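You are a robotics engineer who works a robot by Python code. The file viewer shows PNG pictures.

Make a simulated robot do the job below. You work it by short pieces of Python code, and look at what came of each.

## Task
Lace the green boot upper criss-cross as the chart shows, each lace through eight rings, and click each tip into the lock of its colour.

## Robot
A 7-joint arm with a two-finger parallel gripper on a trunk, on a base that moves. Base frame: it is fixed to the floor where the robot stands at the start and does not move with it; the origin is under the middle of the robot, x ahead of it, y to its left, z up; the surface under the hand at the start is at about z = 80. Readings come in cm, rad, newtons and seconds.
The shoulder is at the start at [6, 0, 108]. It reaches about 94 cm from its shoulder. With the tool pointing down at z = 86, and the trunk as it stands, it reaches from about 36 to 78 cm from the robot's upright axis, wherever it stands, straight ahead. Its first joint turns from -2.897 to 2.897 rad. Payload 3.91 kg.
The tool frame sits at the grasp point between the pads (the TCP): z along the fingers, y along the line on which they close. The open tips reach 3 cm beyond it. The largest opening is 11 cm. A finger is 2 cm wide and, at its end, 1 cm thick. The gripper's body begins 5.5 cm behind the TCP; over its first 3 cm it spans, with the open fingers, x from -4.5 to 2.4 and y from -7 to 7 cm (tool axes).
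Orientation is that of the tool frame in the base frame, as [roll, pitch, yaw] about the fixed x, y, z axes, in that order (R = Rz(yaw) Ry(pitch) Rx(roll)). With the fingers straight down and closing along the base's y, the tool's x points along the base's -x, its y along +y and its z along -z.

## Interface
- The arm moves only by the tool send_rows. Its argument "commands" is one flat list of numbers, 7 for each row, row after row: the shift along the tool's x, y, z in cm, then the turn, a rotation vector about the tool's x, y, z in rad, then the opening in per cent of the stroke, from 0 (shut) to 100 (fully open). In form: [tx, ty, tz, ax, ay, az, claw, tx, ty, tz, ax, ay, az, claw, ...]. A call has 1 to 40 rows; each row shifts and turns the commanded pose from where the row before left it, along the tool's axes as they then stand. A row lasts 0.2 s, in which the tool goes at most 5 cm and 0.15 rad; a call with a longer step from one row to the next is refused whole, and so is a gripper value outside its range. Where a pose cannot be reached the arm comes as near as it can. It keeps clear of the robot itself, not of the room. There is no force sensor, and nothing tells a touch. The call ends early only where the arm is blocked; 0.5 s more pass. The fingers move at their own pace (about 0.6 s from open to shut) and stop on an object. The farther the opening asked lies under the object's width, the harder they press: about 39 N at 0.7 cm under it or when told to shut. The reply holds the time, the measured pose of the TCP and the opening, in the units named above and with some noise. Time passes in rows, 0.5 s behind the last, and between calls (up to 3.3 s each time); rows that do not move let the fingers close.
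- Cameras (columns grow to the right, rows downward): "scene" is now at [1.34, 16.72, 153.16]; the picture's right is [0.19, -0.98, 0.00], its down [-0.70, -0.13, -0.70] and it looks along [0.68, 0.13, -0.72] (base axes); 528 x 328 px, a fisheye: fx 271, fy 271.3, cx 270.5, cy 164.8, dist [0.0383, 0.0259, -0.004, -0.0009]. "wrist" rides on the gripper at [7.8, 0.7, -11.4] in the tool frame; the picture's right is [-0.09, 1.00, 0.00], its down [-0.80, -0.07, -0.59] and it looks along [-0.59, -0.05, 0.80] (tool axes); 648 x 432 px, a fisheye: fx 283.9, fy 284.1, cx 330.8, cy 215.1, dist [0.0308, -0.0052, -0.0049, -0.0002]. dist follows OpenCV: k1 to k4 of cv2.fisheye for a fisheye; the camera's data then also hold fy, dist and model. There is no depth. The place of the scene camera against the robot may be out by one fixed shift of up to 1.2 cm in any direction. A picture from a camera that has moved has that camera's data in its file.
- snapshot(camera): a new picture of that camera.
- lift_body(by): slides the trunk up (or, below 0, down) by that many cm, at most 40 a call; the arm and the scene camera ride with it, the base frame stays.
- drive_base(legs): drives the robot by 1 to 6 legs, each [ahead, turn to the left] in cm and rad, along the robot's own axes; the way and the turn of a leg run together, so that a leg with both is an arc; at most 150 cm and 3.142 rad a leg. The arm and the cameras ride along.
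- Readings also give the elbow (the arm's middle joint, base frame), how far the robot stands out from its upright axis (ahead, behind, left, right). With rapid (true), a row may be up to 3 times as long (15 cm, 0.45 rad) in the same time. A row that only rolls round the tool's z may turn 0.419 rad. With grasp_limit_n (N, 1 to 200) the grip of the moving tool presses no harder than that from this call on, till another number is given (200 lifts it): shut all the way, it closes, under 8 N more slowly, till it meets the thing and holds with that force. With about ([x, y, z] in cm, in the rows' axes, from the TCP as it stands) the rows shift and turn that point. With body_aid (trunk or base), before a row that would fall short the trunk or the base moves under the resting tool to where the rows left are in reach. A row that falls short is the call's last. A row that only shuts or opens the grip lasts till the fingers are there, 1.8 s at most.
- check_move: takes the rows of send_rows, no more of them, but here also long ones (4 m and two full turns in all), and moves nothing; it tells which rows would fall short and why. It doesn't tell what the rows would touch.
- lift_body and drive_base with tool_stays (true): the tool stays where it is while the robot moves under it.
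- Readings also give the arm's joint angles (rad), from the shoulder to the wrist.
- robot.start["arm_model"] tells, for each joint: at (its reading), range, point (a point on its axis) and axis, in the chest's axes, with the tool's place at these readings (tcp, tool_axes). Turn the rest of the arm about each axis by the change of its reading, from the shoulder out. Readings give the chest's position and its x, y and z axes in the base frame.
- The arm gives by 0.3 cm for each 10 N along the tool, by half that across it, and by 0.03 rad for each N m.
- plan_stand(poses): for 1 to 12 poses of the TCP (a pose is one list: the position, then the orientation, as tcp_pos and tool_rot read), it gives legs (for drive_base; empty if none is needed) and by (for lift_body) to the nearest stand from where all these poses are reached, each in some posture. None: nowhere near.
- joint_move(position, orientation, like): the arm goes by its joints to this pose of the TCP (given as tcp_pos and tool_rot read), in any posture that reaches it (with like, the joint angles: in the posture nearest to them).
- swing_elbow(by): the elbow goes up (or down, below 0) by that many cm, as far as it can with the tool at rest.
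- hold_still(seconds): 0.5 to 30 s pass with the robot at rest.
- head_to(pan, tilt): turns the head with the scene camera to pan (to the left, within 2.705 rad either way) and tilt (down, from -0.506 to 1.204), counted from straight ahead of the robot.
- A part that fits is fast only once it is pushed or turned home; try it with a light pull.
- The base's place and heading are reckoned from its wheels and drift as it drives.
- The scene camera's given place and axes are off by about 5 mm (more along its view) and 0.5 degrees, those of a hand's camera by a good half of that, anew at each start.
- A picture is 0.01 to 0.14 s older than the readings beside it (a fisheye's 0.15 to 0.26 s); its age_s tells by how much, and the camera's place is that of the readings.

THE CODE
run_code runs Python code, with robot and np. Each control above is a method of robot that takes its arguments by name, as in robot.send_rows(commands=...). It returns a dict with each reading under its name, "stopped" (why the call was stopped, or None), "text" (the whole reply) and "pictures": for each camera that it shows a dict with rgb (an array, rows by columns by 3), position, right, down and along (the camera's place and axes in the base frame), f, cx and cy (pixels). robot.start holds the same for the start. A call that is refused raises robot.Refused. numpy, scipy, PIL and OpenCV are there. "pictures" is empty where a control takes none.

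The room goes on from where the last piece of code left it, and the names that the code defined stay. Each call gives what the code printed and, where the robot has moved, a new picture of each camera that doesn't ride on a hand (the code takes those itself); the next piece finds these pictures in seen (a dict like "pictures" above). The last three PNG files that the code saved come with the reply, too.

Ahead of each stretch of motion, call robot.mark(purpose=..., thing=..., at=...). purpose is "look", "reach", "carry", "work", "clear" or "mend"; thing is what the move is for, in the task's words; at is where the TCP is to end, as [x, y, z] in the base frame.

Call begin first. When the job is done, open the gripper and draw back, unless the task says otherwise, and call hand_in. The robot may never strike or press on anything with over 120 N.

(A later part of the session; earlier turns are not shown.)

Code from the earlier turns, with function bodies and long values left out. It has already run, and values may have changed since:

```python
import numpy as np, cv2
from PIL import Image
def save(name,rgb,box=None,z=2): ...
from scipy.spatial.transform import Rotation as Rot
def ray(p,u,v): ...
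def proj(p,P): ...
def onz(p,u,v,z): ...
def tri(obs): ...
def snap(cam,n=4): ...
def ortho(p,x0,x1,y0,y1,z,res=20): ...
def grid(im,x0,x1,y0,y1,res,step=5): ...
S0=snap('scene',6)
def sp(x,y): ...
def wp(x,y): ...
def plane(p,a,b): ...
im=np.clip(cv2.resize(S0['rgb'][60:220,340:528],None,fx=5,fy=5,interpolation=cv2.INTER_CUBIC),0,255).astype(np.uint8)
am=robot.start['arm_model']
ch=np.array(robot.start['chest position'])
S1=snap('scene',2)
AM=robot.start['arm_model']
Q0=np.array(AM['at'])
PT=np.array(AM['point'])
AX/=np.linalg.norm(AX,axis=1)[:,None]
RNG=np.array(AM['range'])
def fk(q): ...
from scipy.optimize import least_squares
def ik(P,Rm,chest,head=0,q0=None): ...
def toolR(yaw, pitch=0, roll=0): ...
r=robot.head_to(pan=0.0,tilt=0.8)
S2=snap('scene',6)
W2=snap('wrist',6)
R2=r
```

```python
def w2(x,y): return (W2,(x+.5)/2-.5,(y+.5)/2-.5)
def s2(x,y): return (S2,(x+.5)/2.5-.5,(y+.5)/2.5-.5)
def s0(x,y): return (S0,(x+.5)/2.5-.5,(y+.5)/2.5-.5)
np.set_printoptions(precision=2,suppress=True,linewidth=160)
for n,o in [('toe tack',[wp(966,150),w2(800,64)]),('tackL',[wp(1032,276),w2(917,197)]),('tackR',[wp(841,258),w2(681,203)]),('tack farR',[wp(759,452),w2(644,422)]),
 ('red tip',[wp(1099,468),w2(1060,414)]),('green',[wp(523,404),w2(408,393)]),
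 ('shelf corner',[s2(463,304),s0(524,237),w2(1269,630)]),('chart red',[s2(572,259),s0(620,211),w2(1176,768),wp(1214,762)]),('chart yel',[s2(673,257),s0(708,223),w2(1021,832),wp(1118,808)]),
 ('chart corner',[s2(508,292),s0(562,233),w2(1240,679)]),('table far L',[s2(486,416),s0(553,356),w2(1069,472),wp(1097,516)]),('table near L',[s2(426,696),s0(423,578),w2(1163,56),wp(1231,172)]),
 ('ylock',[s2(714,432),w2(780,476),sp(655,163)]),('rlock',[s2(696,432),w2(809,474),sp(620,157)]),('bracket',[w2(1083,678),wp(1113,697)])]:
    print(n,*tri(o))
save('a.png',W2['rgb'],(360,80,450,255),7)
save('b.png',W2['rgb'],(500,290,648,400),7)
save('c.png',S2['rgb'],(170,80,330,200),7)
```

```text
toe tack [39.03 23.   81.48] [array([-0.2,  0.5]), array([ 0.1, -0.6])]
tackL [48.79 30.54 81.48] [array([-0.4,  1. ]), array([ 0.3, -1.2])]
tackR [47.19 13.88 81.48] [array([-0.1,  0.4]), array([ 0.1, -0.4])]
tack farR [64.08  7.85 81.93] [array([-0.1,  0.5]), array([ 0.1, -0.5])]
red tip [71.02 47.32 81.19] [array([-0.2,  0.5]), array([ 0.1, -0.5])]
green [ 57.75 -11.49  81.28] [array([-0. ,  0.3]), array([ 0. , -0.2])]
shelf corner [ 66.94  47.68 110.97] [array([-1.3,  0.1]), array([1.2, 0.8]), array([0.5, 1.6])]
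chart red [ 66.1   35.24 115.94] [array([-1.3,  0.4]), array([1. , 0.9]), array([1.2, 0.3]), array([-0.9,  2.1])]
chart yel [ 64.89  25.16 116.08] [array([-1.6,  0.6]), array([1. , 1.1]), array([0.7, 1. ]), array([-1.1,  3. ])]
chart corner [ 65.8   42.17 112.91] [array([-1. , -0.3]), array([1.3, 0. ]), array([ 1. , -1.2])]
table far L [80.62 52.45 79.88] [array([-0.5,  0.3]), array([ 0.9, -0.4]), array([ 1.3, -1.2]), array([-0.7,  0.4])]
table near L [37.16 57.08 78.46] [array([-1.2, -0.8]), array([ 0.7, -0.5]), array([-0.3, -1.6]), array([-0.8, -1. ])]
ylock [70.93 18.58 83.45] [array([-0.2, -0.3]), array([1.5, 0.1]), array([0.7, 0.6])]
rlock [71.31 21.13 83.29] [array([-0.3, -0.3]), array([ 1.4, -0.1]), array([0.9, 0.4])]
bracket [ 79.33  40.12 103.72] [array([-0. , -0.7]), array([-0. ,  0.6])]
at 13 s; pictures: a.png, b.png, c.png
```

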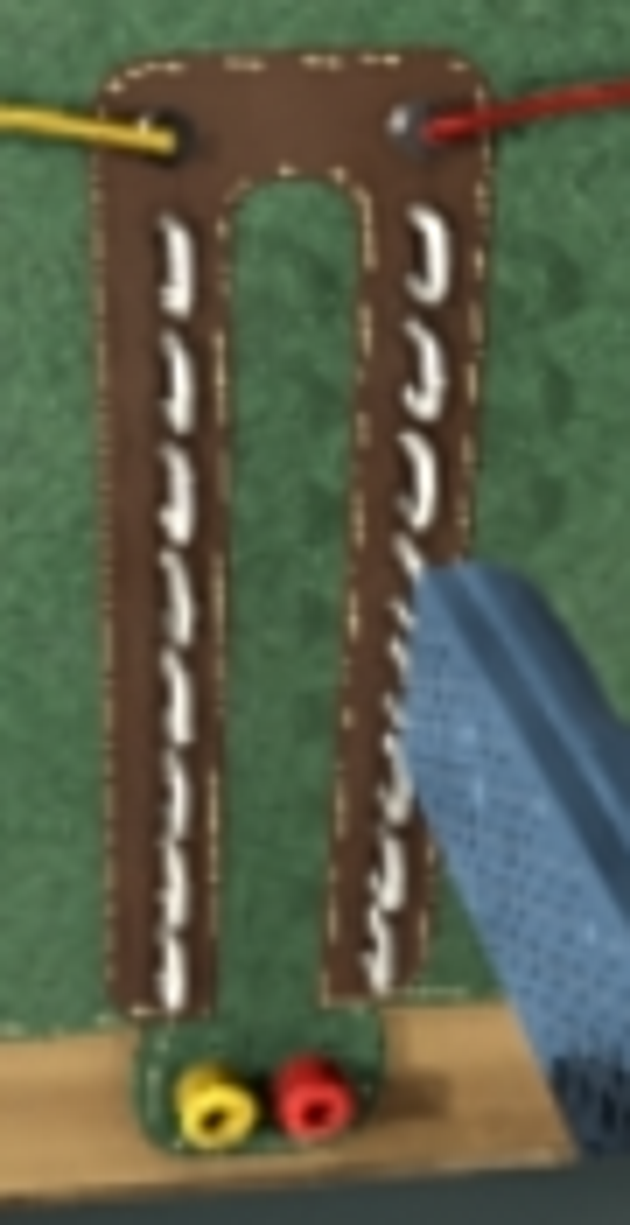

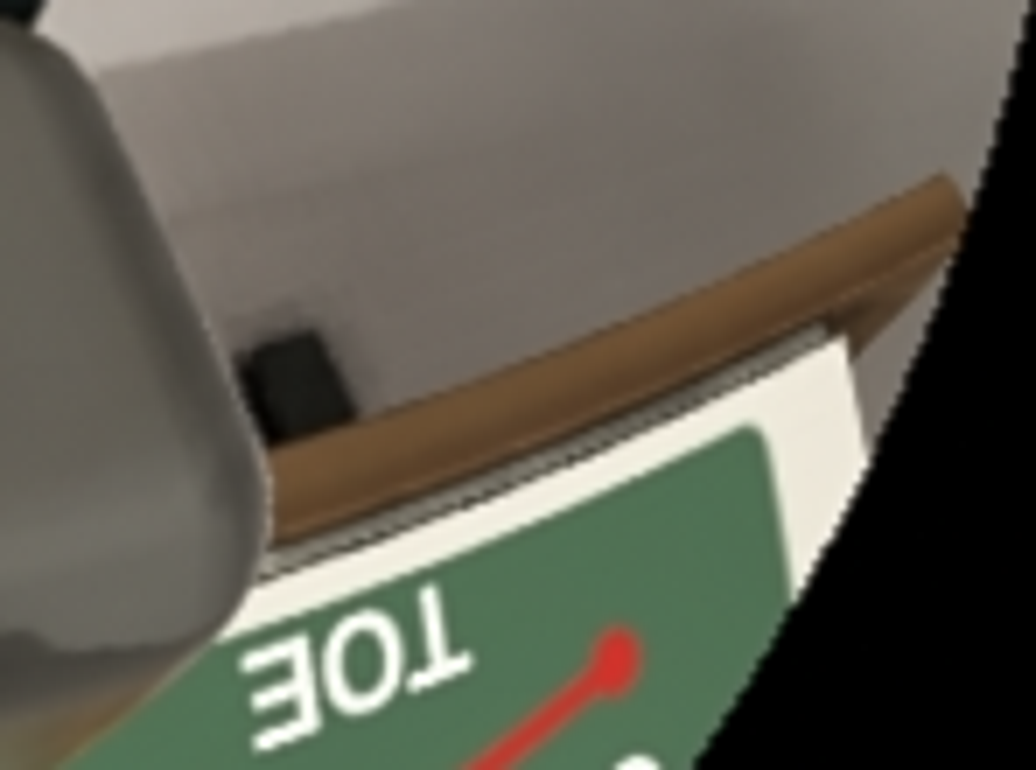

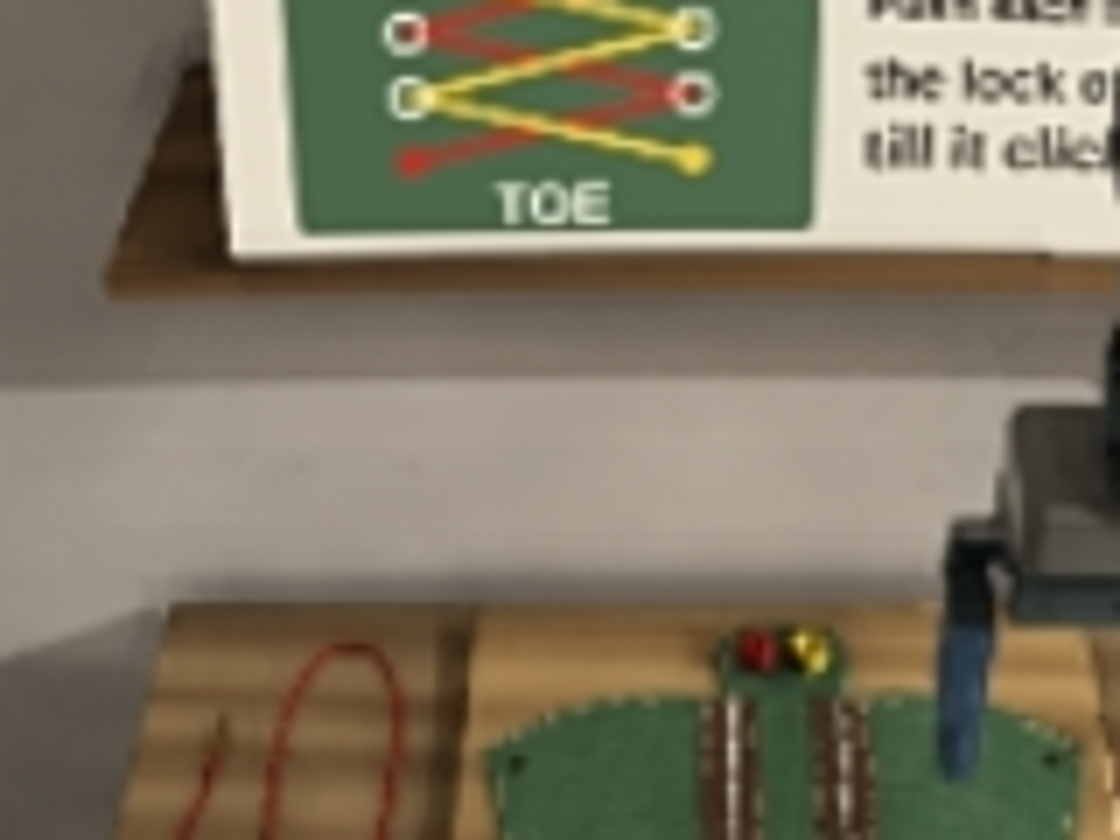

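```python
from scipy.spatial.transform import Slerp
from scipy.interpolate import CubicSpline, PchipInterpolator
LOG=[]; VIEWS={}
def pose_of(r): return np.array(r['tcp_pos'],float), Rot.from_euler('xyz',r['tool_rot']).as_matrix()
CAMP=np.array([7.8,0.7,-11.4])
def look(name,n=4,r=None):
    p=snap('wrist',n); p['read']=LAST if r is None else r; VIEWS[name]=p; return p
def brief(r):
    print('t',r['t'],'tcp',r['tcp_pos'],'rot',r['tool_rot'],'w',r['width'],'q',r['joint angles'],'chest z',r['chest position'][2],'stop',r['stopped'])
W2['read']=R2; VIEWS['w2']=W2
robot.mark(purpose='reach',thing='red lace tip',at=[69,48,83.1])
LAST=robot.lift_body(by=-18); print(LAST['text'])
W3=look('w3'); S3=snap('scene',4)
save('a.png',S3['rgb'],None,2.5); save('b.png',W3['rgb'],None,2)
```

```text
t: 15.3
tcp_pos: [45.69, 12.85, 90.3]
tool_rot: [3.141, 0.001, 3.04]
width: 11.01
joint angles: [-0.178, 0.017, -0.133, 2.169, 0.003, 0.956, 0.044]
elbow: [14.77, 14.18, 128.04]
trunk travel left (down, up): [-34.5, 26.5]
robot x, y, heading: [4.33, 15.67, -0.101]
stands out: [45.8, 25.4, 25.8, 25.8]
chest position: [4.5, 15.38, 90.0]
chest axes: [[0.9949, -0.1013, 0.0], [0.1013, 0.9949, -0.0001], [0.0001, 0.0001, 1.0]]
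head pan, tilt: [0.0, 0.799]
at 15 s; pictures: scene, a.png, b.png
```

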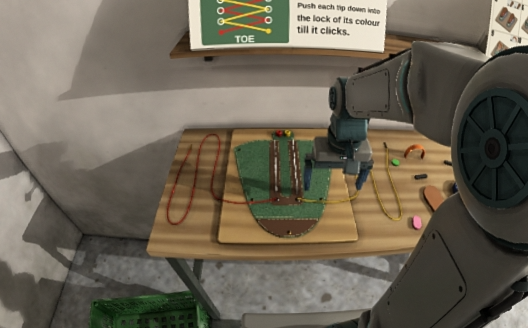

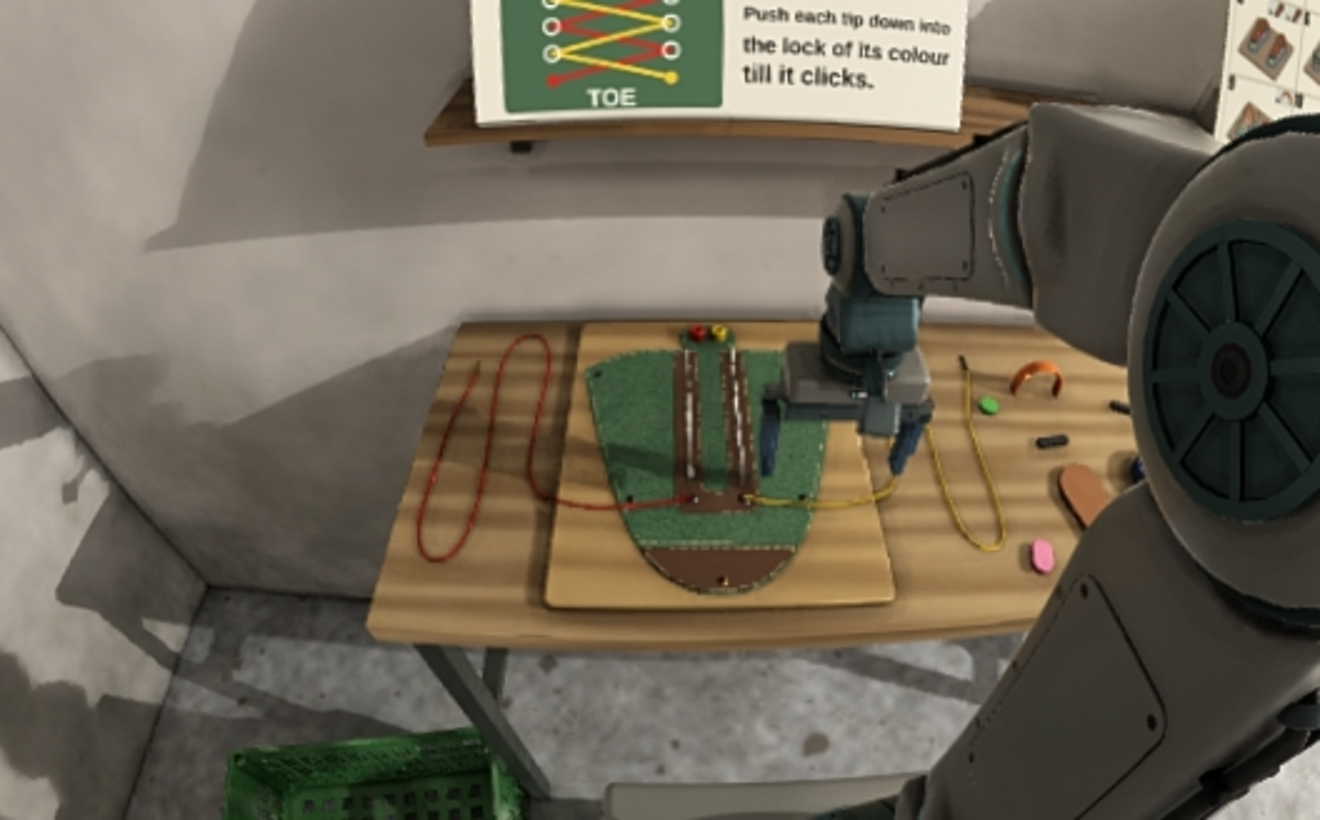

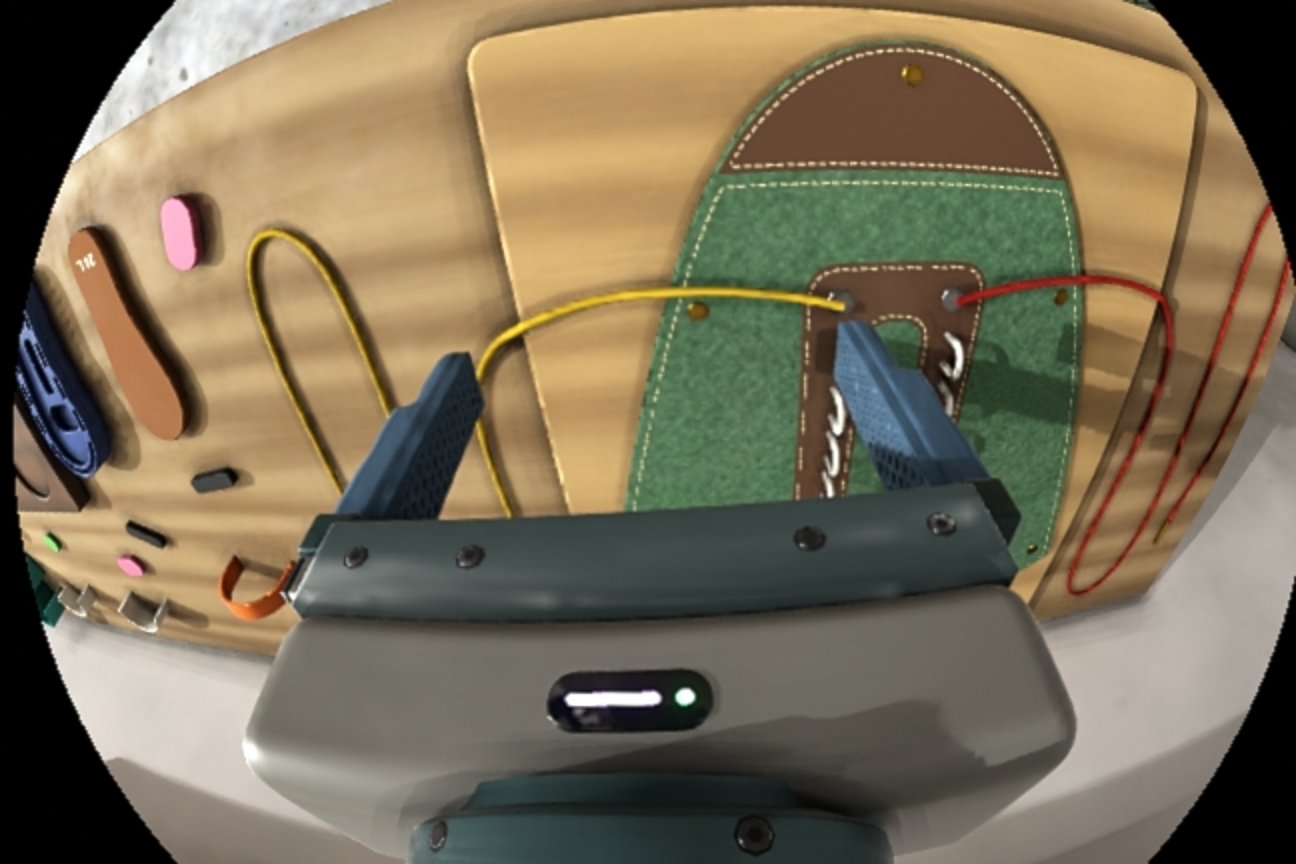

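```python
def w3(x,y): return (W3,(x+.5)/2-.5,(y+.5)/2-.5)
def s3(x,y): return (S3,(x+.5)/2.5-.5,(y+.5)/2.5-.5)
for n,o in [('toe tack',[w3(912,74),w2(800,64)]),('tackL',[w3(1060,297),w2(917,197)]),('tackR',[w3(697,311),w2(681,203)]),
 ('red tip',[w3(1157,541),w2(1060,414)]),('pink',[w3(178,232),w2(341,155)]),('anchor r',[w3(951,299),w2(838,196)]),('board nearR',[w3(470,50),w2(553,50)]),
 ('shelf corner',[s2(463,304),s3(425,146)]),('shelf corner',[s2(463,304),s3(425,146),w2(1269,630)]),('chart red',[s2(572,259),s3(553,81)]),('chart red',[s2(572,259),s3(553,81),w2(1176,768)]),
 ('table far L',[w3(1145,594),w2(1069,472)]),('table far L',[s3(462,323),s2(486,416)]),('toe tack',[s3(722,580),s2(712,660)]),('bracket',[s3(521,153),w2(1083,678)])]:
    print(n,*tri(o))
save('a.png',W3['rgb'],(390,120,510,255),8)
save('b.png',W3['rgb'],(180,140,280,260),8)
save('c.png',W3['rgb'],(400,140,500,260),8)
```

```text
toe tack [39.04 22.78 82.33] [array([-0. ,  0.5]), array([-0. , -0.3])]
tackL [48.99 30.76 81.02] [array([-0.7,  1.1]), array([ 0.4, -0.7])]
tackR [47.39 14.   80.88] [array([-1.8,  0.3]), array([ 1. , -0.2])]
red tip [72.39 48.68 79.69] [array([-0.4,  0.3]), array([ 0.3, -0.3])]
pink [ 37.52 -10.01  79.29] [array([0.2, 0.5]), array([-0.1, -0.4])]
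anchor r [48.27 24.7  81.4 ] [array([-0.9,  0.9]), array([ 0.5, -0.6])]
board nearR [35.25  7.3  77.89] [array([ 0. , -0.6]), array([-0. ,  0.3])]
shelf corner [ 65.49  46.96 111.99] [array([-0.3,  0.1]), array([ 0.3, -0.1])]
shelf corner [ 66.73  47.35 111.13] [array([-0.4,  0. ]), array([0.5, 1.3]), array([0.5, 2.4])]
chart red [ 64.2   34.76 117.23] [array([-0.1, -0. ]), array([ 0.1, -0. ])]
chart red [ 66.02  34.94 116.2 ] [array([-0.2, -0.4]), array([0.2, 2. ]), array([0.3, 3.2])]
table far L [82.05 53.02 78.91] [array([ 0.5, -0.3]), array([-0.4,  0.3])]
table far L [80.3  52.03 80.37] [array([-0.3,  0. ]), array([ 0.2, -0.1])]
toe tack [37.77 23.12 82.1 ] [array([-0.3, -0.1]), array([0.2, 0. ])]
bracket [ 80.2   40.54 103.74] [array([-0. ,  0.7]), array([0.2, 1.3])]
at 15 s; pictures: a.png, b.png, c.png
```

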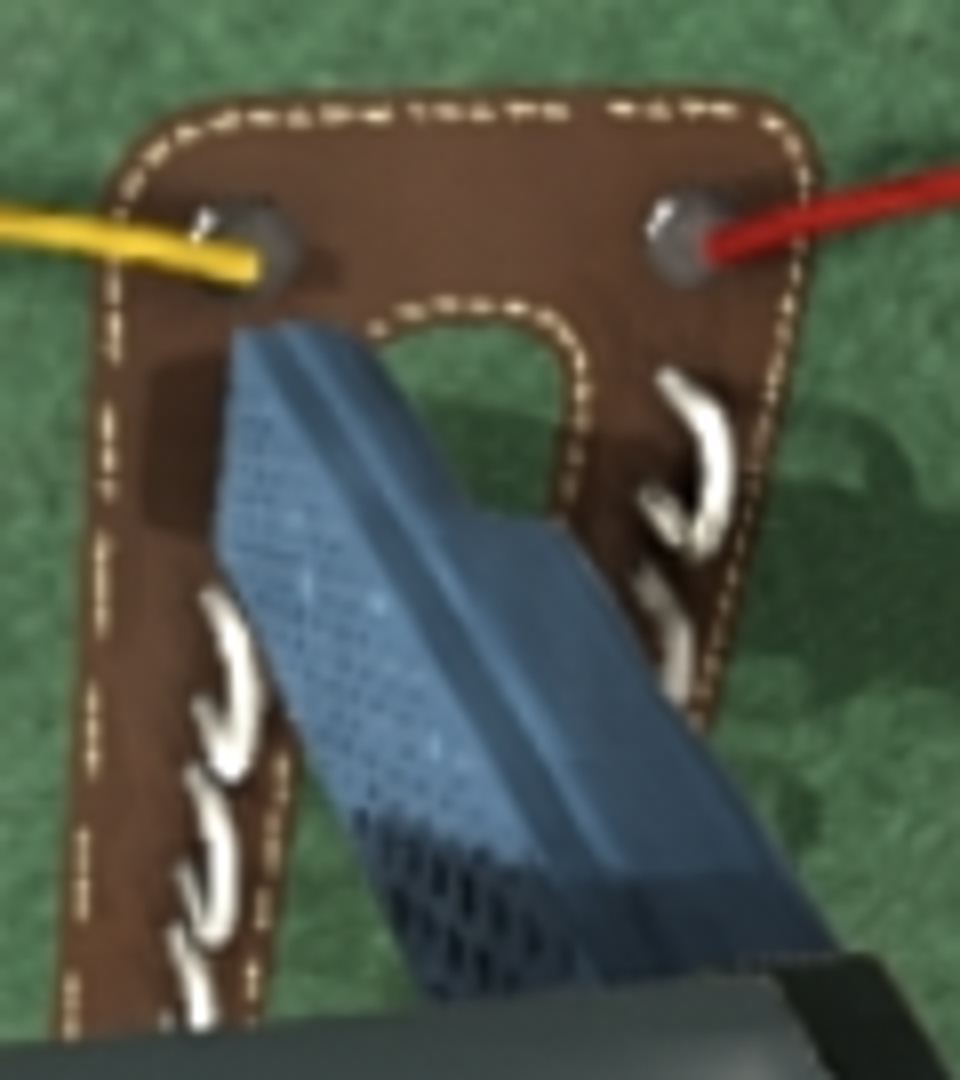

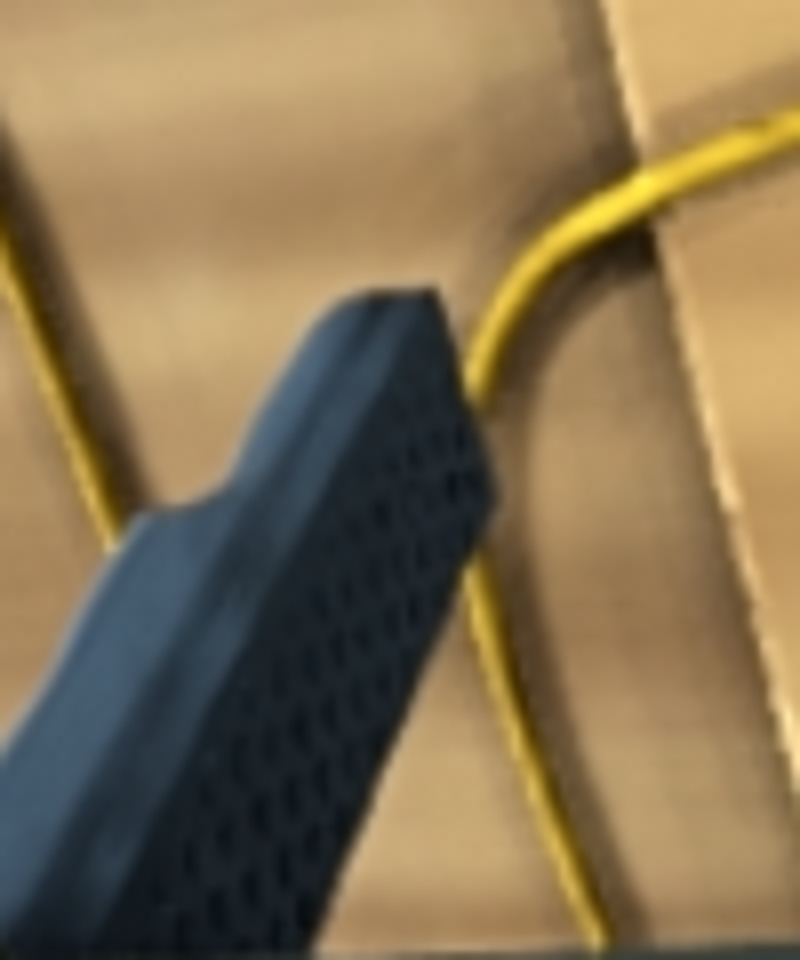

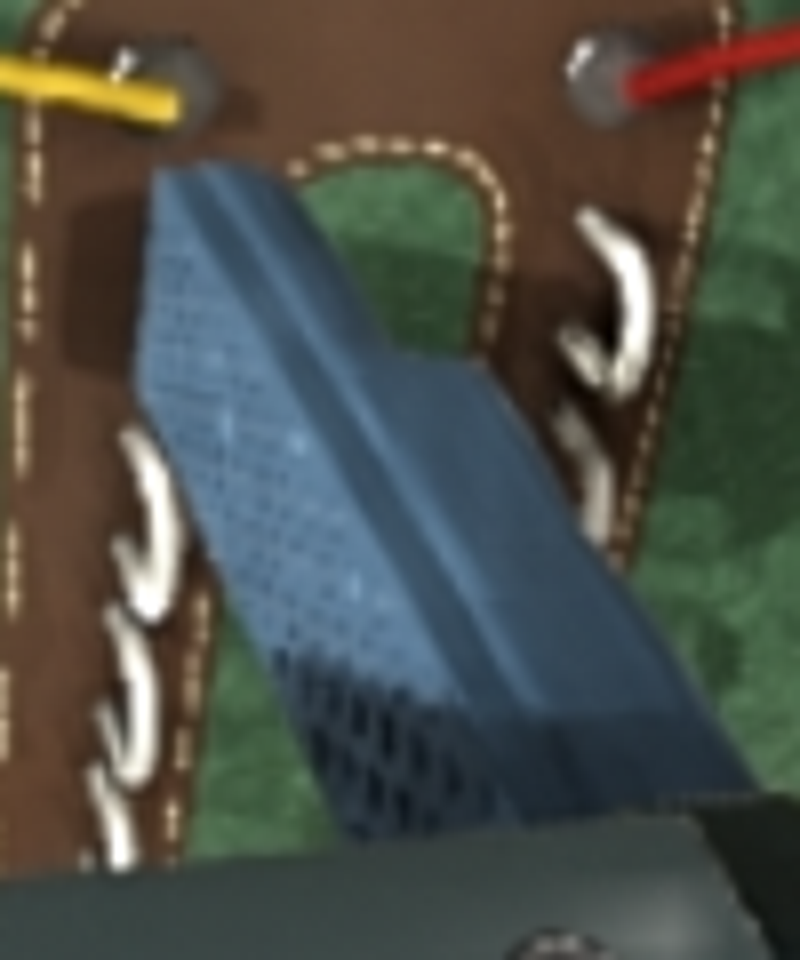

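```python
def ypr(R,near=None):
    a=Rot.from_matrix(R@Rot.from_euler('x',np.pi).as_matrix().T).as_euler('ZYX'); y,p,r=a[0],-a[1],a[2]
    if near is not None: y+=2*np.pi*np.round((near-y)/(2*np.pi))
    return np.array([y,p,r])
ST={'yaw':3.04,'grip':100.}
def cur():
    p,R=pose_of(LAST); e=ypr(R,ST['yaw']); return np.r_[p,e,ST['grip']]
def plan(wps,v=4.6,w=0.14,acc=1.6,start=None,vend=None):
    # wps: rows of [x,y,z,yaw,pitch,roll,grip]; smooth path through them
    s0=cur() if start is None else np.array(start,float)
    W=np.array([s0]+[list(x) for x in wps],float)
    d=np.maximum(np.maximum(np.linalg.norm(np.diff(W[:,:3],axis=0),axis=1)/4.6,np.linalg.norm(np.diff(W[:,3:6],axis=0),axis=1)/0.14),1e-3)
    t=np.r_[0,np.cumsum(d)]; f=PchipInterpolator(t,W,axis=0)
    tt=np.linspace(0,t[-1],1500); X=f(tt)
    Rs=Rot.from_matrix(np.array([toolR(*x[3:6]) for x in X]))
    ds=np.linalg.norm(np.diff(X[:,:3],axis=0),axis=1); da=(Rs[1:]*Rs[:-1].inv()).magnitude()
    S=np.r_[0,np.cumsum(ds)]; mid=(S[1:]+S[:-1])/2
    vv=np.minimum(v,np.minimum(np.sqrt(2*acc*mid+0.02),np.sqrt(2*(vend or acc)*(S[-1]-mid)+0.02)))
    c=np.r_[0,np.cumsum(np.maximum(np.maximum(ds/vv,da/w),1e-7))]
    n=max(1,int(np.ceil(c[-1]-1e-6))); P=f(np.interp(np.linspace(0,c[-1],n+1),c,tt))
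    return P
def rows_of(P):
    out=[]
    for a,b in zip(P[:-1],P[1:]):
        Ra=toolR(*a[3:6]); Rb=toolR(*b[3:6])
        out.append(np.r_[Ra.T@(b[:3]-a[:3]),Rot.from_matrix(Ra.T@Rb).as_rotvec(),np.clip(b[6],0,100)])
    return np.array(out)
def check(P):
    rows=rows_of(P)
    if len(rows)>40:
        idx=np.unique(np.round(np.linspace(0,len(P)-1,41)).astype(int)); rows=rows_of(P[idx])
    r=robot.check_move(commands=[float(x) for x in rows.ravel()]); print(r['text']); return r
def run(P,quiet=False,**kw):
    global LAST
    rows=rows_of(P)
    for i in range(0,len(rows),40):
        LAST=robot.send_rows(commands=[float(x) for x in rows[i:i+40].ravel()],**kw); LOG.append(LAST)
        j=min(i+40,len(rows)); ST['yaw']=P[j][3]; ST['grip']=P[j][6]
        err=cur()-P[j]
        if LAST['stopped'] or np.linalg.norm(err[:3])>1.5:
            print('!!',LAST['text']); return False
    if not quiet: brief(LAST); print('   rows',len(rows),'err',np.round(err[:3],2),np.round(err[3:6]*1000).astype(int))
    return True
def go(wps,v=4.6,w=0.14,acc=1.6,vend=None,start=None,**kw): return run(plan(wps,v,w,acc,start,vend),**kw)
print(cur())
ST['yaw']=3.04-2*np.pi
print(cur())
P=plan([[52,20,87.5,-1.67,0,0,100]]); check(P)
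run(P)
W4=look('w4'); save('b.png',W4['rgb'],None,2); save('c.png',W4['rgb'],(220,100,460,260),5)
```

```text
[ 45.69  12.85  90.3    3.04  -0.    -0.   100.  ]
[ 45.69  12.85  90.3   -3.24  -0.    -0.   100.  ]
every row is in reach
t 18.1 tcp [52.05, 20.08, 87.45] rot [3.14, -0.002, -1.667] w 11.01 q [-0.171, 0.215, 0.066, 2.011, -0.021, 0.916, -1.326] chest z 90.0 stop None
   rows 12 err [ 0.05  0.08 -0.05] [ 3  2 -2]
at 18 s; pictures: scene, b.png, c.png
```

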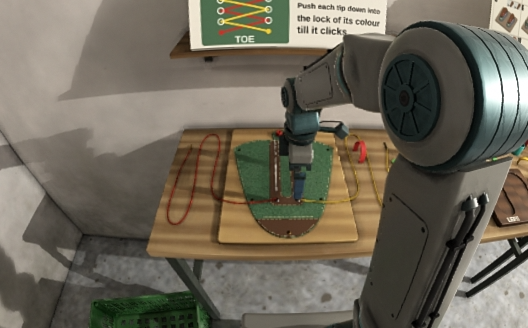

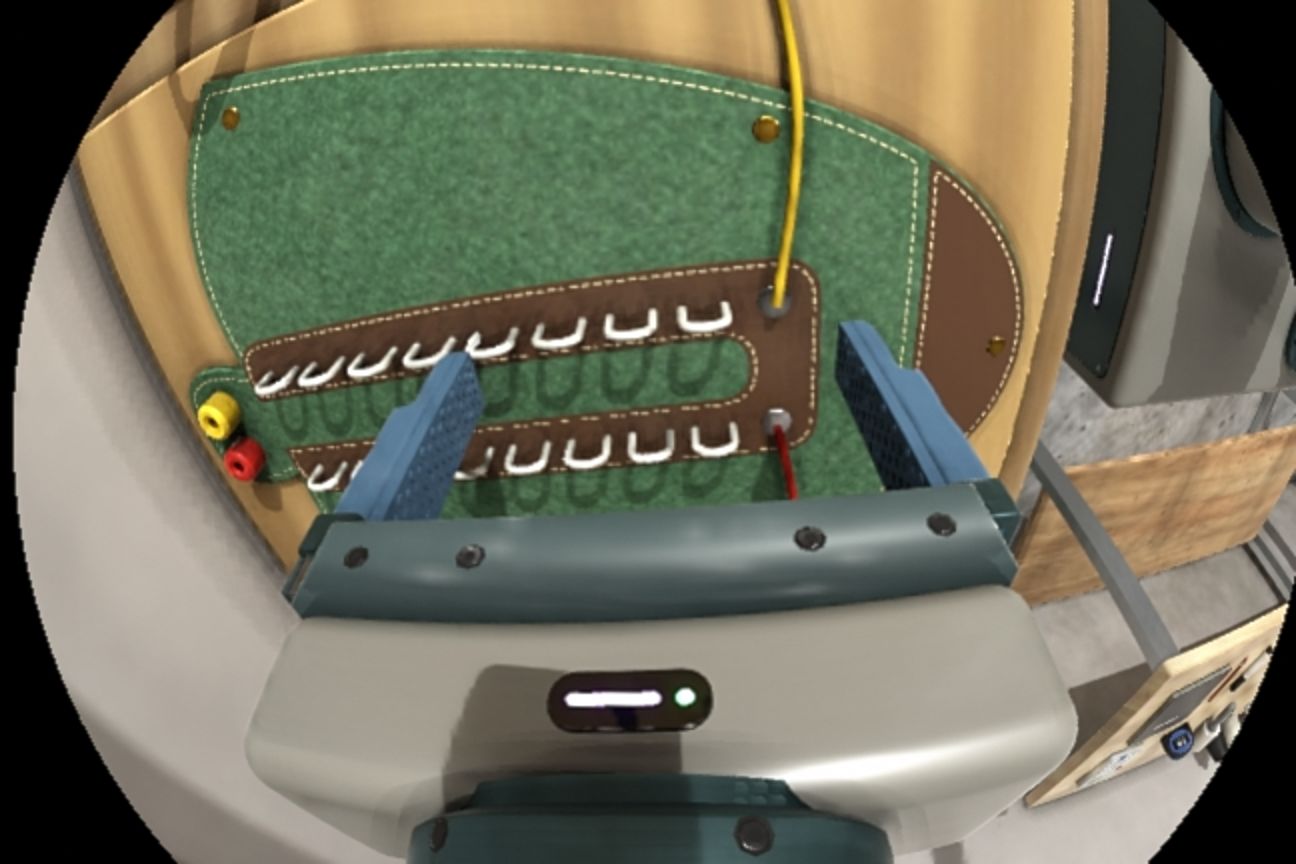

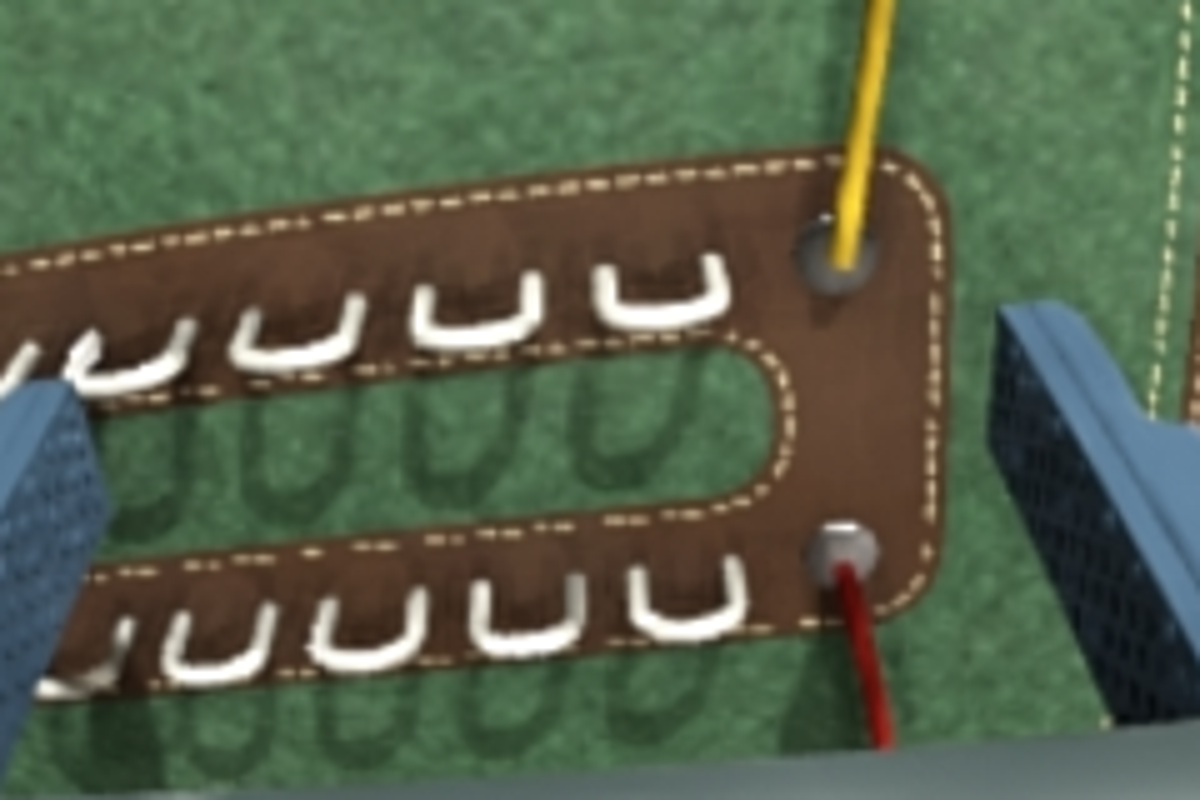

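```python
HE=np.zeros(6)
def cal(p,he=None):
    he=HE if he is None else he
    C=np.array([p['right'],p['down'],p['along']]).T
    U,_,Vt=np.linalg.svd(C); C=U@Vt
    q=dict(p); q['position']=np.array(p['position'])+C@he[:3]
    C2=C@Rot.from_rotvec(he[3:]).as_matrix(); q['right'],q['down'],q['along']=C2.T
    return q
def rays(p,uv):
    uv=np.asarray(uv,float); x=(uv[...,0]-p['cx'])/p['f']; y=(uv[...,1]-p['cy'])/p['fy']
    td=np.hypot(x,y); k=p['dist']; t=td.copy()
    for _ in range(6):
        t-=(t*(1+k[0]*t**2+k[1]*t**4+k[2]*t**6+k[3]*t**8)-td)/(1+3*k[0]*t**2+5*k[1]*t**4+7*k[2]*t**6+9*k[3]*t**8)
    s=np.sin(t)/np.maximum(td,1e-9)
    return (x*s)[...,None]*p['right']+(y*s)[...,None]*p['down']+np.cos(t)[...,None]*p['along']
def onzs(p,uv,z):
    d=rays(p,uv); o=np.array(p['position']); return o+d*((z-o[2])/d[...,2])[...,None]
def feltmask(im):
    f=cv2.GaussianBlur(im.astype(np.float32),(0,0),1.0); r,g,b=f[...,0],f[...,1],f[...,2]
    return (g>r*1.15)&(g>b*1.18)&(g>45)
def matches(a,b,z=81.2,res=12,hw=16,sr=9,step=14,thr=0.6):
    pa,pb=cal(VIEWS[a]),cal(VIEWS[b]); x0,x1,y0,y1=38,74,4,38
    A=ortho(pa,x0,x1,y0,y1,z,res); B=ortho(pb,x0,x1,y0,y1,z,res)
    def hp(I):
        g=np.log(I.astype(np.float32).sum(2)+10); return cv2.GaussianBlur(g,(0,0),1.2)-cv2.GaussianBlur(g,(0,0),4)
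    mA=feltmask(A); mB=feltmask(B); gA,gB=hp(A),hp(B); out=[]
    for i in range(hw+sr,A.shape[0]-hw-sr,step):
        for j in range(hw+sr,A.shape[1]-hw-sr,step):
            if mA[i-hw-3:i+hw+4,j-hw-3:j+hw+4].mean()<0.995 or mB[i-hw-3:i+hw+4,j-hw-3:j+hw+4].mean()<0.995: continue
            c=cv2.matchTemplate(gB[i-hw-sr:i+hw+sr+1,j-hw-sr:j+hw+sr+1],gA[i-hw:i+hw+1,j-hw:j+hw+1],cv2.TM_CCOEFF_NORMED)
            k,l=np.unravel_index(c.argmax(),c.shape)
            if c[k,l]<thr or k in(0,2*sr) or l in(0,2*sr): continue
            dk=0.5*(c[k-1,l]-c[k+1,l])/(c[k-1,l]-2*c[k,l]+c[k+1,l]); dl=0.5*(c[k,l-1]-c[k,l+1])/(c[k,l-1]-2*c[k,l]+c[k,l+1])
            ua=proj(pa,[x1-i/res,y1-j/res,z]); ub=proj(pb,[x1-(i+k-sr+dk)/res,y1-(j+l-sr+dl)/res,z])
            if min(ua.min(),ub.min())<10 or max(ua[0],ub[0])>638 or max(ua[1],ub[1])>420: continue
            out.append(np.r_[ua,ub])
    return np.array(out)
MM={}
for a,b in [('w2','w3'),('w2','w4'),('w3','w4')]:
    MM[a,b]=matches(a,b); print(a,b,len(MM[a,b]))
def solve_he(MM,sig=0.02):
    names=sorted({n for k in MM for n in k})
    def f(x):
        cams={}
        for i,n in enumerate(names):
            cams[n]=cal(cal(VIEWS[n],x[:6]),x[7+6*i:13+6*i])
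        r=[(onzs(cams[a],m[:,:2],x[6])-onzs(cams[b],m[:,2:],x[6]))[:,:2].ravel()/0.03/max(1,np.sqrt(len(m)/20)) for (a,b),m in MM.items() if len(m)]
        pv=x[7:].reshape(-1,6)
        return np.r_[np.concatenate(r),x[:3]/0.3,x[3:6]/0.006,(pv[:,:3]/sig).ravel(),(pv[:,3:]/0.0006).ravel()]
    s=least_squares(f,np.r_[HE,81.2,np.zeros(6*len(names))],loss='soft_l1',f_scale=2,x_scale='jac')
    sd=np.sqrt(np.diag(np.linalg.inv(s.jac.T@s.jac)))
    print('he',s.x[:3],s.x[3:6]*1000,'z',s.x[6].round(3),'sd',sd[:3],sd[3:6]*1000,sd[6].round(3),'rms',np.sqrt(np.mean(s.fun**2)).round(2))
    print(np.c_[s.x[7:].reshape(-1,6)[:,:3],s.x[7:].reshape(-1,6)[:,3:]*1000])
    return s.x
x=solve_he(MM); HE=x[:6]; ZF=x[6]
```

```text
w2 w3 22
w2 w4 0
w3 w4 1
he [ 0.25 -0.2  -0.15] [5.36 9.2  4.13] z 80.715 sd [0.07 0.2  0.26] [2.15 4.5  5.64] 0.328 rms 0.65
[[ 0.02 -0.01 -0.    0.42  0.69  0.86]
 [-0.02  0.01  0.   -0.38 -0.59 -0.79]
 [-0.   -0.   -0.    0.02  0.   -0.  ]]
at 18 s; pictures: none, as the robot has not moved
```

```python
HE=np.zeros(6)
ims=[grid(ortho(cal(VIEWS[n]),36,74,4,36,81.2,14),36,74,4,36,14) for n in ('w2','w3','w4')]
Image.fromarray(np.hstack(ims)).save('a.png')
def w4(x,y): return (W4,(x+.5)/2-.5,(y+.5)/2-.5)
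for n,o in [('toe tack',[w3(912,74),w2(800,64),w4(995,345)]),('tackR',[w3(697,311),w2(681,203),w4(765,128)]),('tackfarR',[w2(644,422),w4(230,117)]),('anchor r',[w3(951,299),w2(838,196),w4(776,420)])]:
    print(n,*tri(o))
for n in ('w2','w3','w4'):
    p=VIEWS[n]; t,R=pose_of(p['read']); print(R.T@(p['position']-t),R.T@p['along'],R.T@p['right'])
```

```text
toe tack [39.19 23.37 81.  ] [array([0.3, 1.4]), array([2.3, 0.3]), array([ 1.9, -3.9])]
tackR [47.56 14.27 80.68] [array([1.7, 0.5]), array([3.1, 0.3]), array([ 1.4, -8.9])]
tackfarR [61.78  9.17 85.32] [array([ 5. , -0.9]), array([ -4.5, -12. ])]
anchor r [48.35 24.82 81.59] [array([1.3, 2.5]), array([1.7, 0.2]), array([ 2.1, -5.2])]
[  7.82   0.73 -11.45] [-0.59 -0.05  0.8 ] [-0.09  1.    0.  ]
[  8.01   0.87 -11.46] [-0.59 -0.05  0.8 ] [-0.09  1.   -0.  ]
[  7.83   0.84 -11.47] [-0.59 -0.06  0.8 ] [-0.09  1.    0.  ]
at 18 s; pictures: a.png
```

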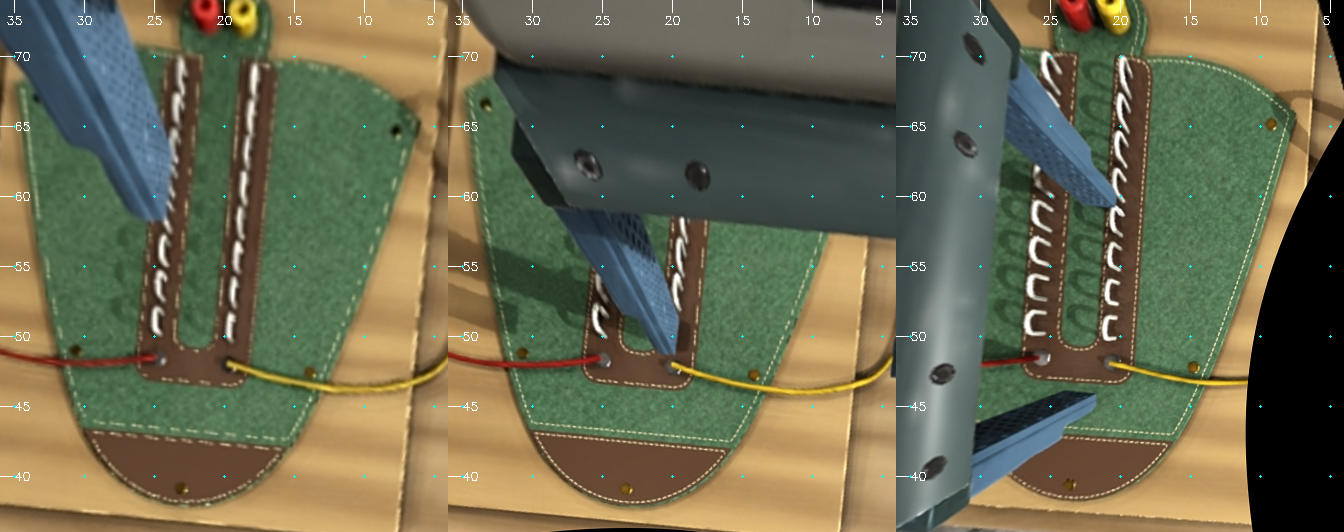

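```python
MM={}
for a,b in [('w2','w3'),('w2','w4'),('w3','w4')]:
    MM[a,b]=matches(a,b,sr=20,step=12,thr=0.55); print(a,b,len(MM[a,b]))
x=solve_he(MM); HE=x[:6]; ZF=x[6]
for it in range(2):
    for a,b in [('w2','w3'),('w2','w4'),('w3','w4')]:
        MM[a,b]=matches(a,b,z=ZF,sr=6,step=10,thr=0.6); print(a,b,len(MM[a,b]))
    x=solve_he(MM); HE=x[:6]; ZF=x[6]
p=cal(W4); t,R=pose_of(W4['read'])
for sy in (-1,1):
    for sx in (1,-1): print(sx,sy,proj(p,t+R@[sx,sy*5.5,3]),proj(W4,t+R@[sx,sy*5.5,3]))
print('seen', (180+(437+.5)/8-.5,140+(290+.5)/8-.5),(180+(497+.5)/8-.5,140+(495+.5)/8-.5),(400+(155+.5)/8-.5,140+(168+.5)/8-.5),(400+(135+.5)/8-.5,140+(390+.5)/8-.5))
ims=[grid(ortho(cal(VIEWS[n]),36,74,4,36,ZF,14),36,74,4,36,14) for n in ('w2','w3','w4')]
Image.fromarray(np.hstack(ims)).save('a.png')
```

```text
w2 w3 34
w2 w4 55
w3 w4 19
he [ 0.26 -0.4  -0.28] [0.58 4.82 1.09] z 80.584 sd [0.06 0.22 0.29] [1.85 3.94 5.06] 0.367 rms 2.7
[[ 0.02 -0.01 -0.01  0.73  4.27 -0.4 ]
 [-0.02  0.01  0.01 -0.65 -0.27 -1.1 ]
 [-0.   -0.   -0.   -0.06 -1.2  24.25]]
w2 w3 55
w2 w4 80
w3 w4 41
he [ 0.25 -0.43 -0.29] [-1.45  4.82  1.06] z 80.679 sd [0.06 0.23 0.3 ] [1.74 4.   5.06] 0.374 rms 2.2
[[ 0.02 -0.02 -0.01  1.06  4.08 -0.3 ]
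 [-0.02  0.03 -0.   -1.22 -0.11 -1.36]
 [-0.   -0.01  0.01  0.04 -1.78 24.67]]
w2 w3 53
w2 w4 74
w3 w4 40
he [ 0.25 -0.42 -0.28] [-1.25  5.14  1.26] z 80.708 sd [0.06 0.23 0.3 ] [1.77 4.03 5.09] 0.37 rms 2.23
[[ 0.02 -0.02 -0.01  1.13  3.85 -0.28]
 [-0.02  0.03 -0.   -1.27 -0.12 -1.42]
 [-0.   -0.01  0.01  0.03 -1.7  24.43]]
1 -1 [230.77 176.8 ] [234.79 169.31]
-1 -1 [239.27 204.15] [243.14 197.52]
1 1 [416.86 161.32] [423.68 153.84]
-1 1 [414.56 190.65] [421.17 183.92]
seen (234.1875, 175.8125) (241.6875, 201.4375) (418.9375, 160.5625) (416.4375, 188.3125)
at 18 s; pictures: a.png
```

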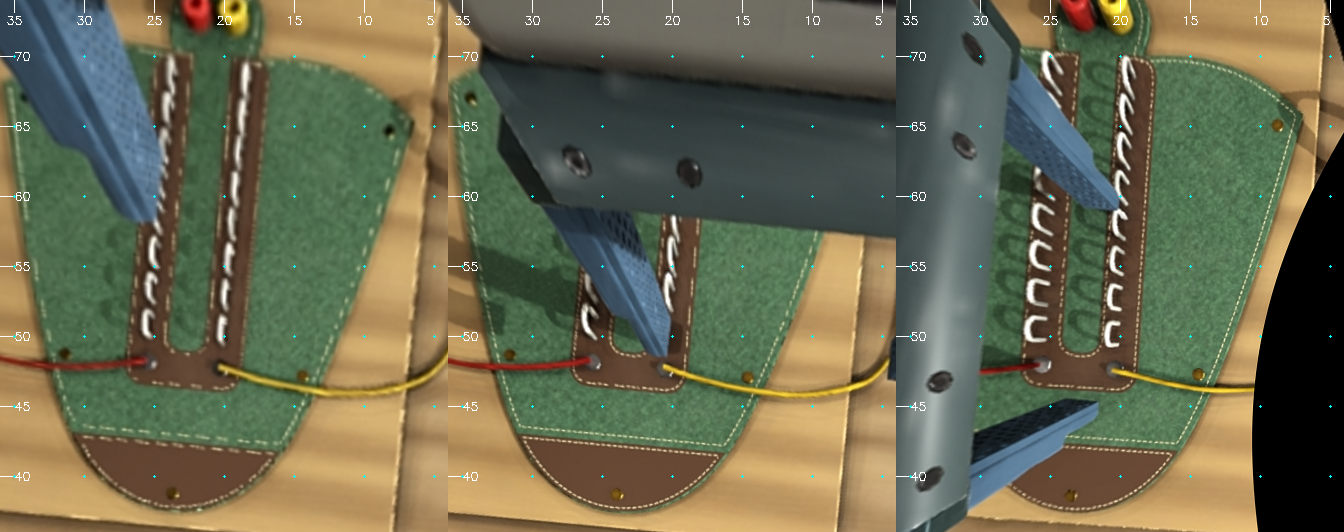

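```python
r=robot.snapshot(camera='wrist'); print({k:v for k,v in r.items() if k!='pictures'})
W4b=look('w4b')
print(W4['position'],W4b['position'],W4['right'],W4b['right'])
d=np.abs(W4b['rgb']-W4['rgb']); print(d.mean())
MM={}
for a,b in [('w2','w3'),('w2','w4b'),('w3','w4b')]:
    MM[a,b]=matches(a,b,z=ZF,sr=10,step=10,thr=0.55); print(a,b,len(MM[a,b]))
x=solve_he(MM)
Image.fromarray(np.clip(d*4,0,255).astype(np.uint8)).save('a.png')
S4=snap('scene',4); Image.fromarray(np.clip(np.abs(S4['rgb']-S3['rgb'])*4,0,255).astype(np.uint8)).save('b.png')
```

```text
{'stopped': None, 'text': 'taken', 'taken': ''}
[50.48 12.39 98.94] [50.48 12.39 98.94] [-0.98  0.19 -0.  ] [-0.98  0.19 -0.  ]
8.951511
w2 w3 58
w2 w4b 114
w3 w4b 39
he [ 0.28 -0.43 -0.29] [-0.9   3.43  0.15] z 80.616 sd [0.05 0.23 0.3 ] [1.69 3.84 4.95] 0.374 rms 2.07
[[ 0.02 -0.01 -0.01  0.91  4.92 -0.39]
 [-0.02  0.02 -0.   -0.92 -0.1  -1.14]
 [-0.   -0.01  0.01 -0.01 -2.06 25.19]]
at 18 s; pictures: a.png, b.png
```

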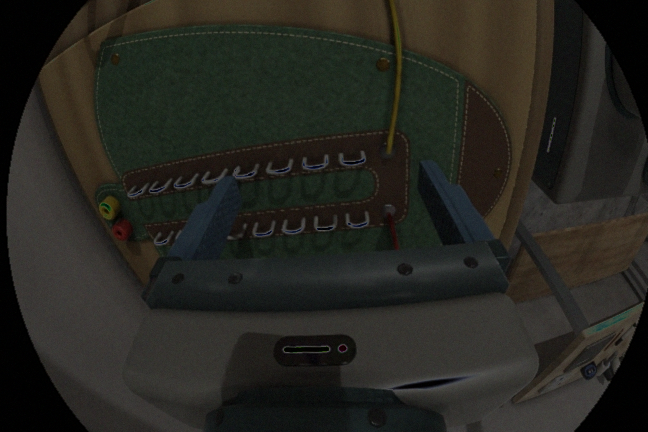

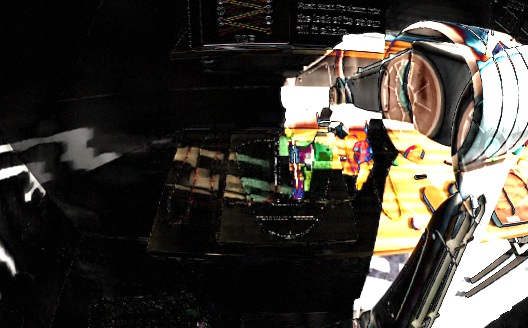

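```python
LAST=robot.hold_still(seconds=0.5); brief(LAST)
W4c=look('w4c')
print(W4c['position'],W4c['right'],W4c['age_s'])
MM={}
for a,b in [('w2','w3'),('w2','w4c'),('w3','w4c')]:
    MM[a,b]=matches(a,b,z=ZF,sr=10,step=10,thr=0.55); print(a,b,len(MM[a,b]))
x=solve_he(MM)
m=matches('w4b','w4c',z=ZF,sr=10,step=14); print(np.abs(m[:,:2]-m[:,2:]).mean(0))
```

```text
t 18.6 tcp [52.03, 20.07, 87.47] rot [-3.14, -0.002, -1.673] w 11.01 q [-0.171, 0.215, 0.066, 2.012, -0.019, 0.915, -1.325] chest z 90.0 stop None
[50.47 12.39 98.85] [-0.98  0.19 -0.  ] 0.22
w2 w3 58
w2 w4c 120
w3 w4c 38
he [ 0.08 -0.36 -0.25] [0.59 7.64 3.19] z 80.762 sd [0.06 0.22 0.28] [1.61 4.11 5.36] 0.355 rms 0.32
[[ 0.02 -0.02 -0.01  0.99  1.45  0.42]
 [-0.02  0.03  0.   -0.96 -0.76 -0.79]
 [-0.   -0.01  0.01 -0.01 -0.22  0.3 ]]
[3.17 5.24]
at 19 s; pictures: scene
```

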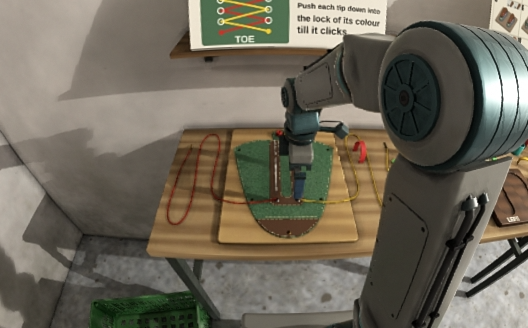

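```python
HE=x[:6]; ZF=x[6]
def plan(wps,v=4.6,w=0.14,acc=1.6,start=None,vend=None,rest=1):
    s0=cur() if start is None else np.array(start,float)
    W=np.array([s0]+[list(x) for x in wps],float)
    d=np.maximum(np.maximum(np.linalg.norm(np.diff(W[:,:3],axis=0),axis=1)/4.6,np.linalg.norm(np.diff(W[:,3:6],axis=0),axis=1)/0.14),1e-3)
    t=np.r_[0,np.cumsum(d)]; f=PchipInterpolator(t,W,axis=0)
    tt=np.linspace(0,t[-1],1500); X=f(tt)
    Rs=Rot.from_euler('ZYX',np.c_[X[:,3],-X[:,4],np.pi+X[:,5]])
    ds=np.linalg.norm(np.diff(X[:,:3],axis=0),axis=1); da=(Rs[1:]*Rs[:-1].inv()).magnitude()
    de=np.maximum(np.maximum(ds,da*v/w),1e-7)
    S=np.r_[0,np.cumsum(de)]; mid=(S[1:]+S[:-1])/2
    vv=np.minimum(v,np.minimum(np.sqrt(2*acc*mid+0.02),np.sqrt(2*(vend or acc)*(S[-1]-mid)+0.02)))
    c=np.r_[0,np.cumsum(de/vv)]
    n=max(1,int(np.ceil(c[-1]-1e-6))); P=f(np.interp(np.linspace(0,c[-1],n+1),c,tt))
    return np.vstack([P]+[P[-1:]]*rest)
def go(wps,v=4.6,w=0.14,acc=1.6,vend=None,start=None,rest=1,**kw): return run(plan(wps,v,w,acc,start,vend,rest),**kw)
P=plan([[58,38,87,-0.85,0.08,0,50],[66.5,49.2,85.3,-0.145,0.12,0,16]],rest=2); check(P)
run(P); print(LAST['stands out'],LAST['elbow'])
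W5=look('w5'); save('b.png',W5['rgb'],None,2); save('c.png',W5['rgb'],(270,90,390,250),7)
```

```text
every row is in reach
t 22.3 tcp [66.44, 49.05, 85.24] rot [3.139, -0.117, -0.141] w 1.74 q [-0.463, 0.824, 0.415, 1.127, -0.417, 1.182, -2.211] chest z 90.0 stop None
   rows 16 err [-0.06 -0.15 -0.06] [ 4 -3 -3]
[66.9, 25.4, 45.7, 25.8] [38.11, 27.12, 113.28]
at 22 s; pictures: scene, b.png, c.png
```

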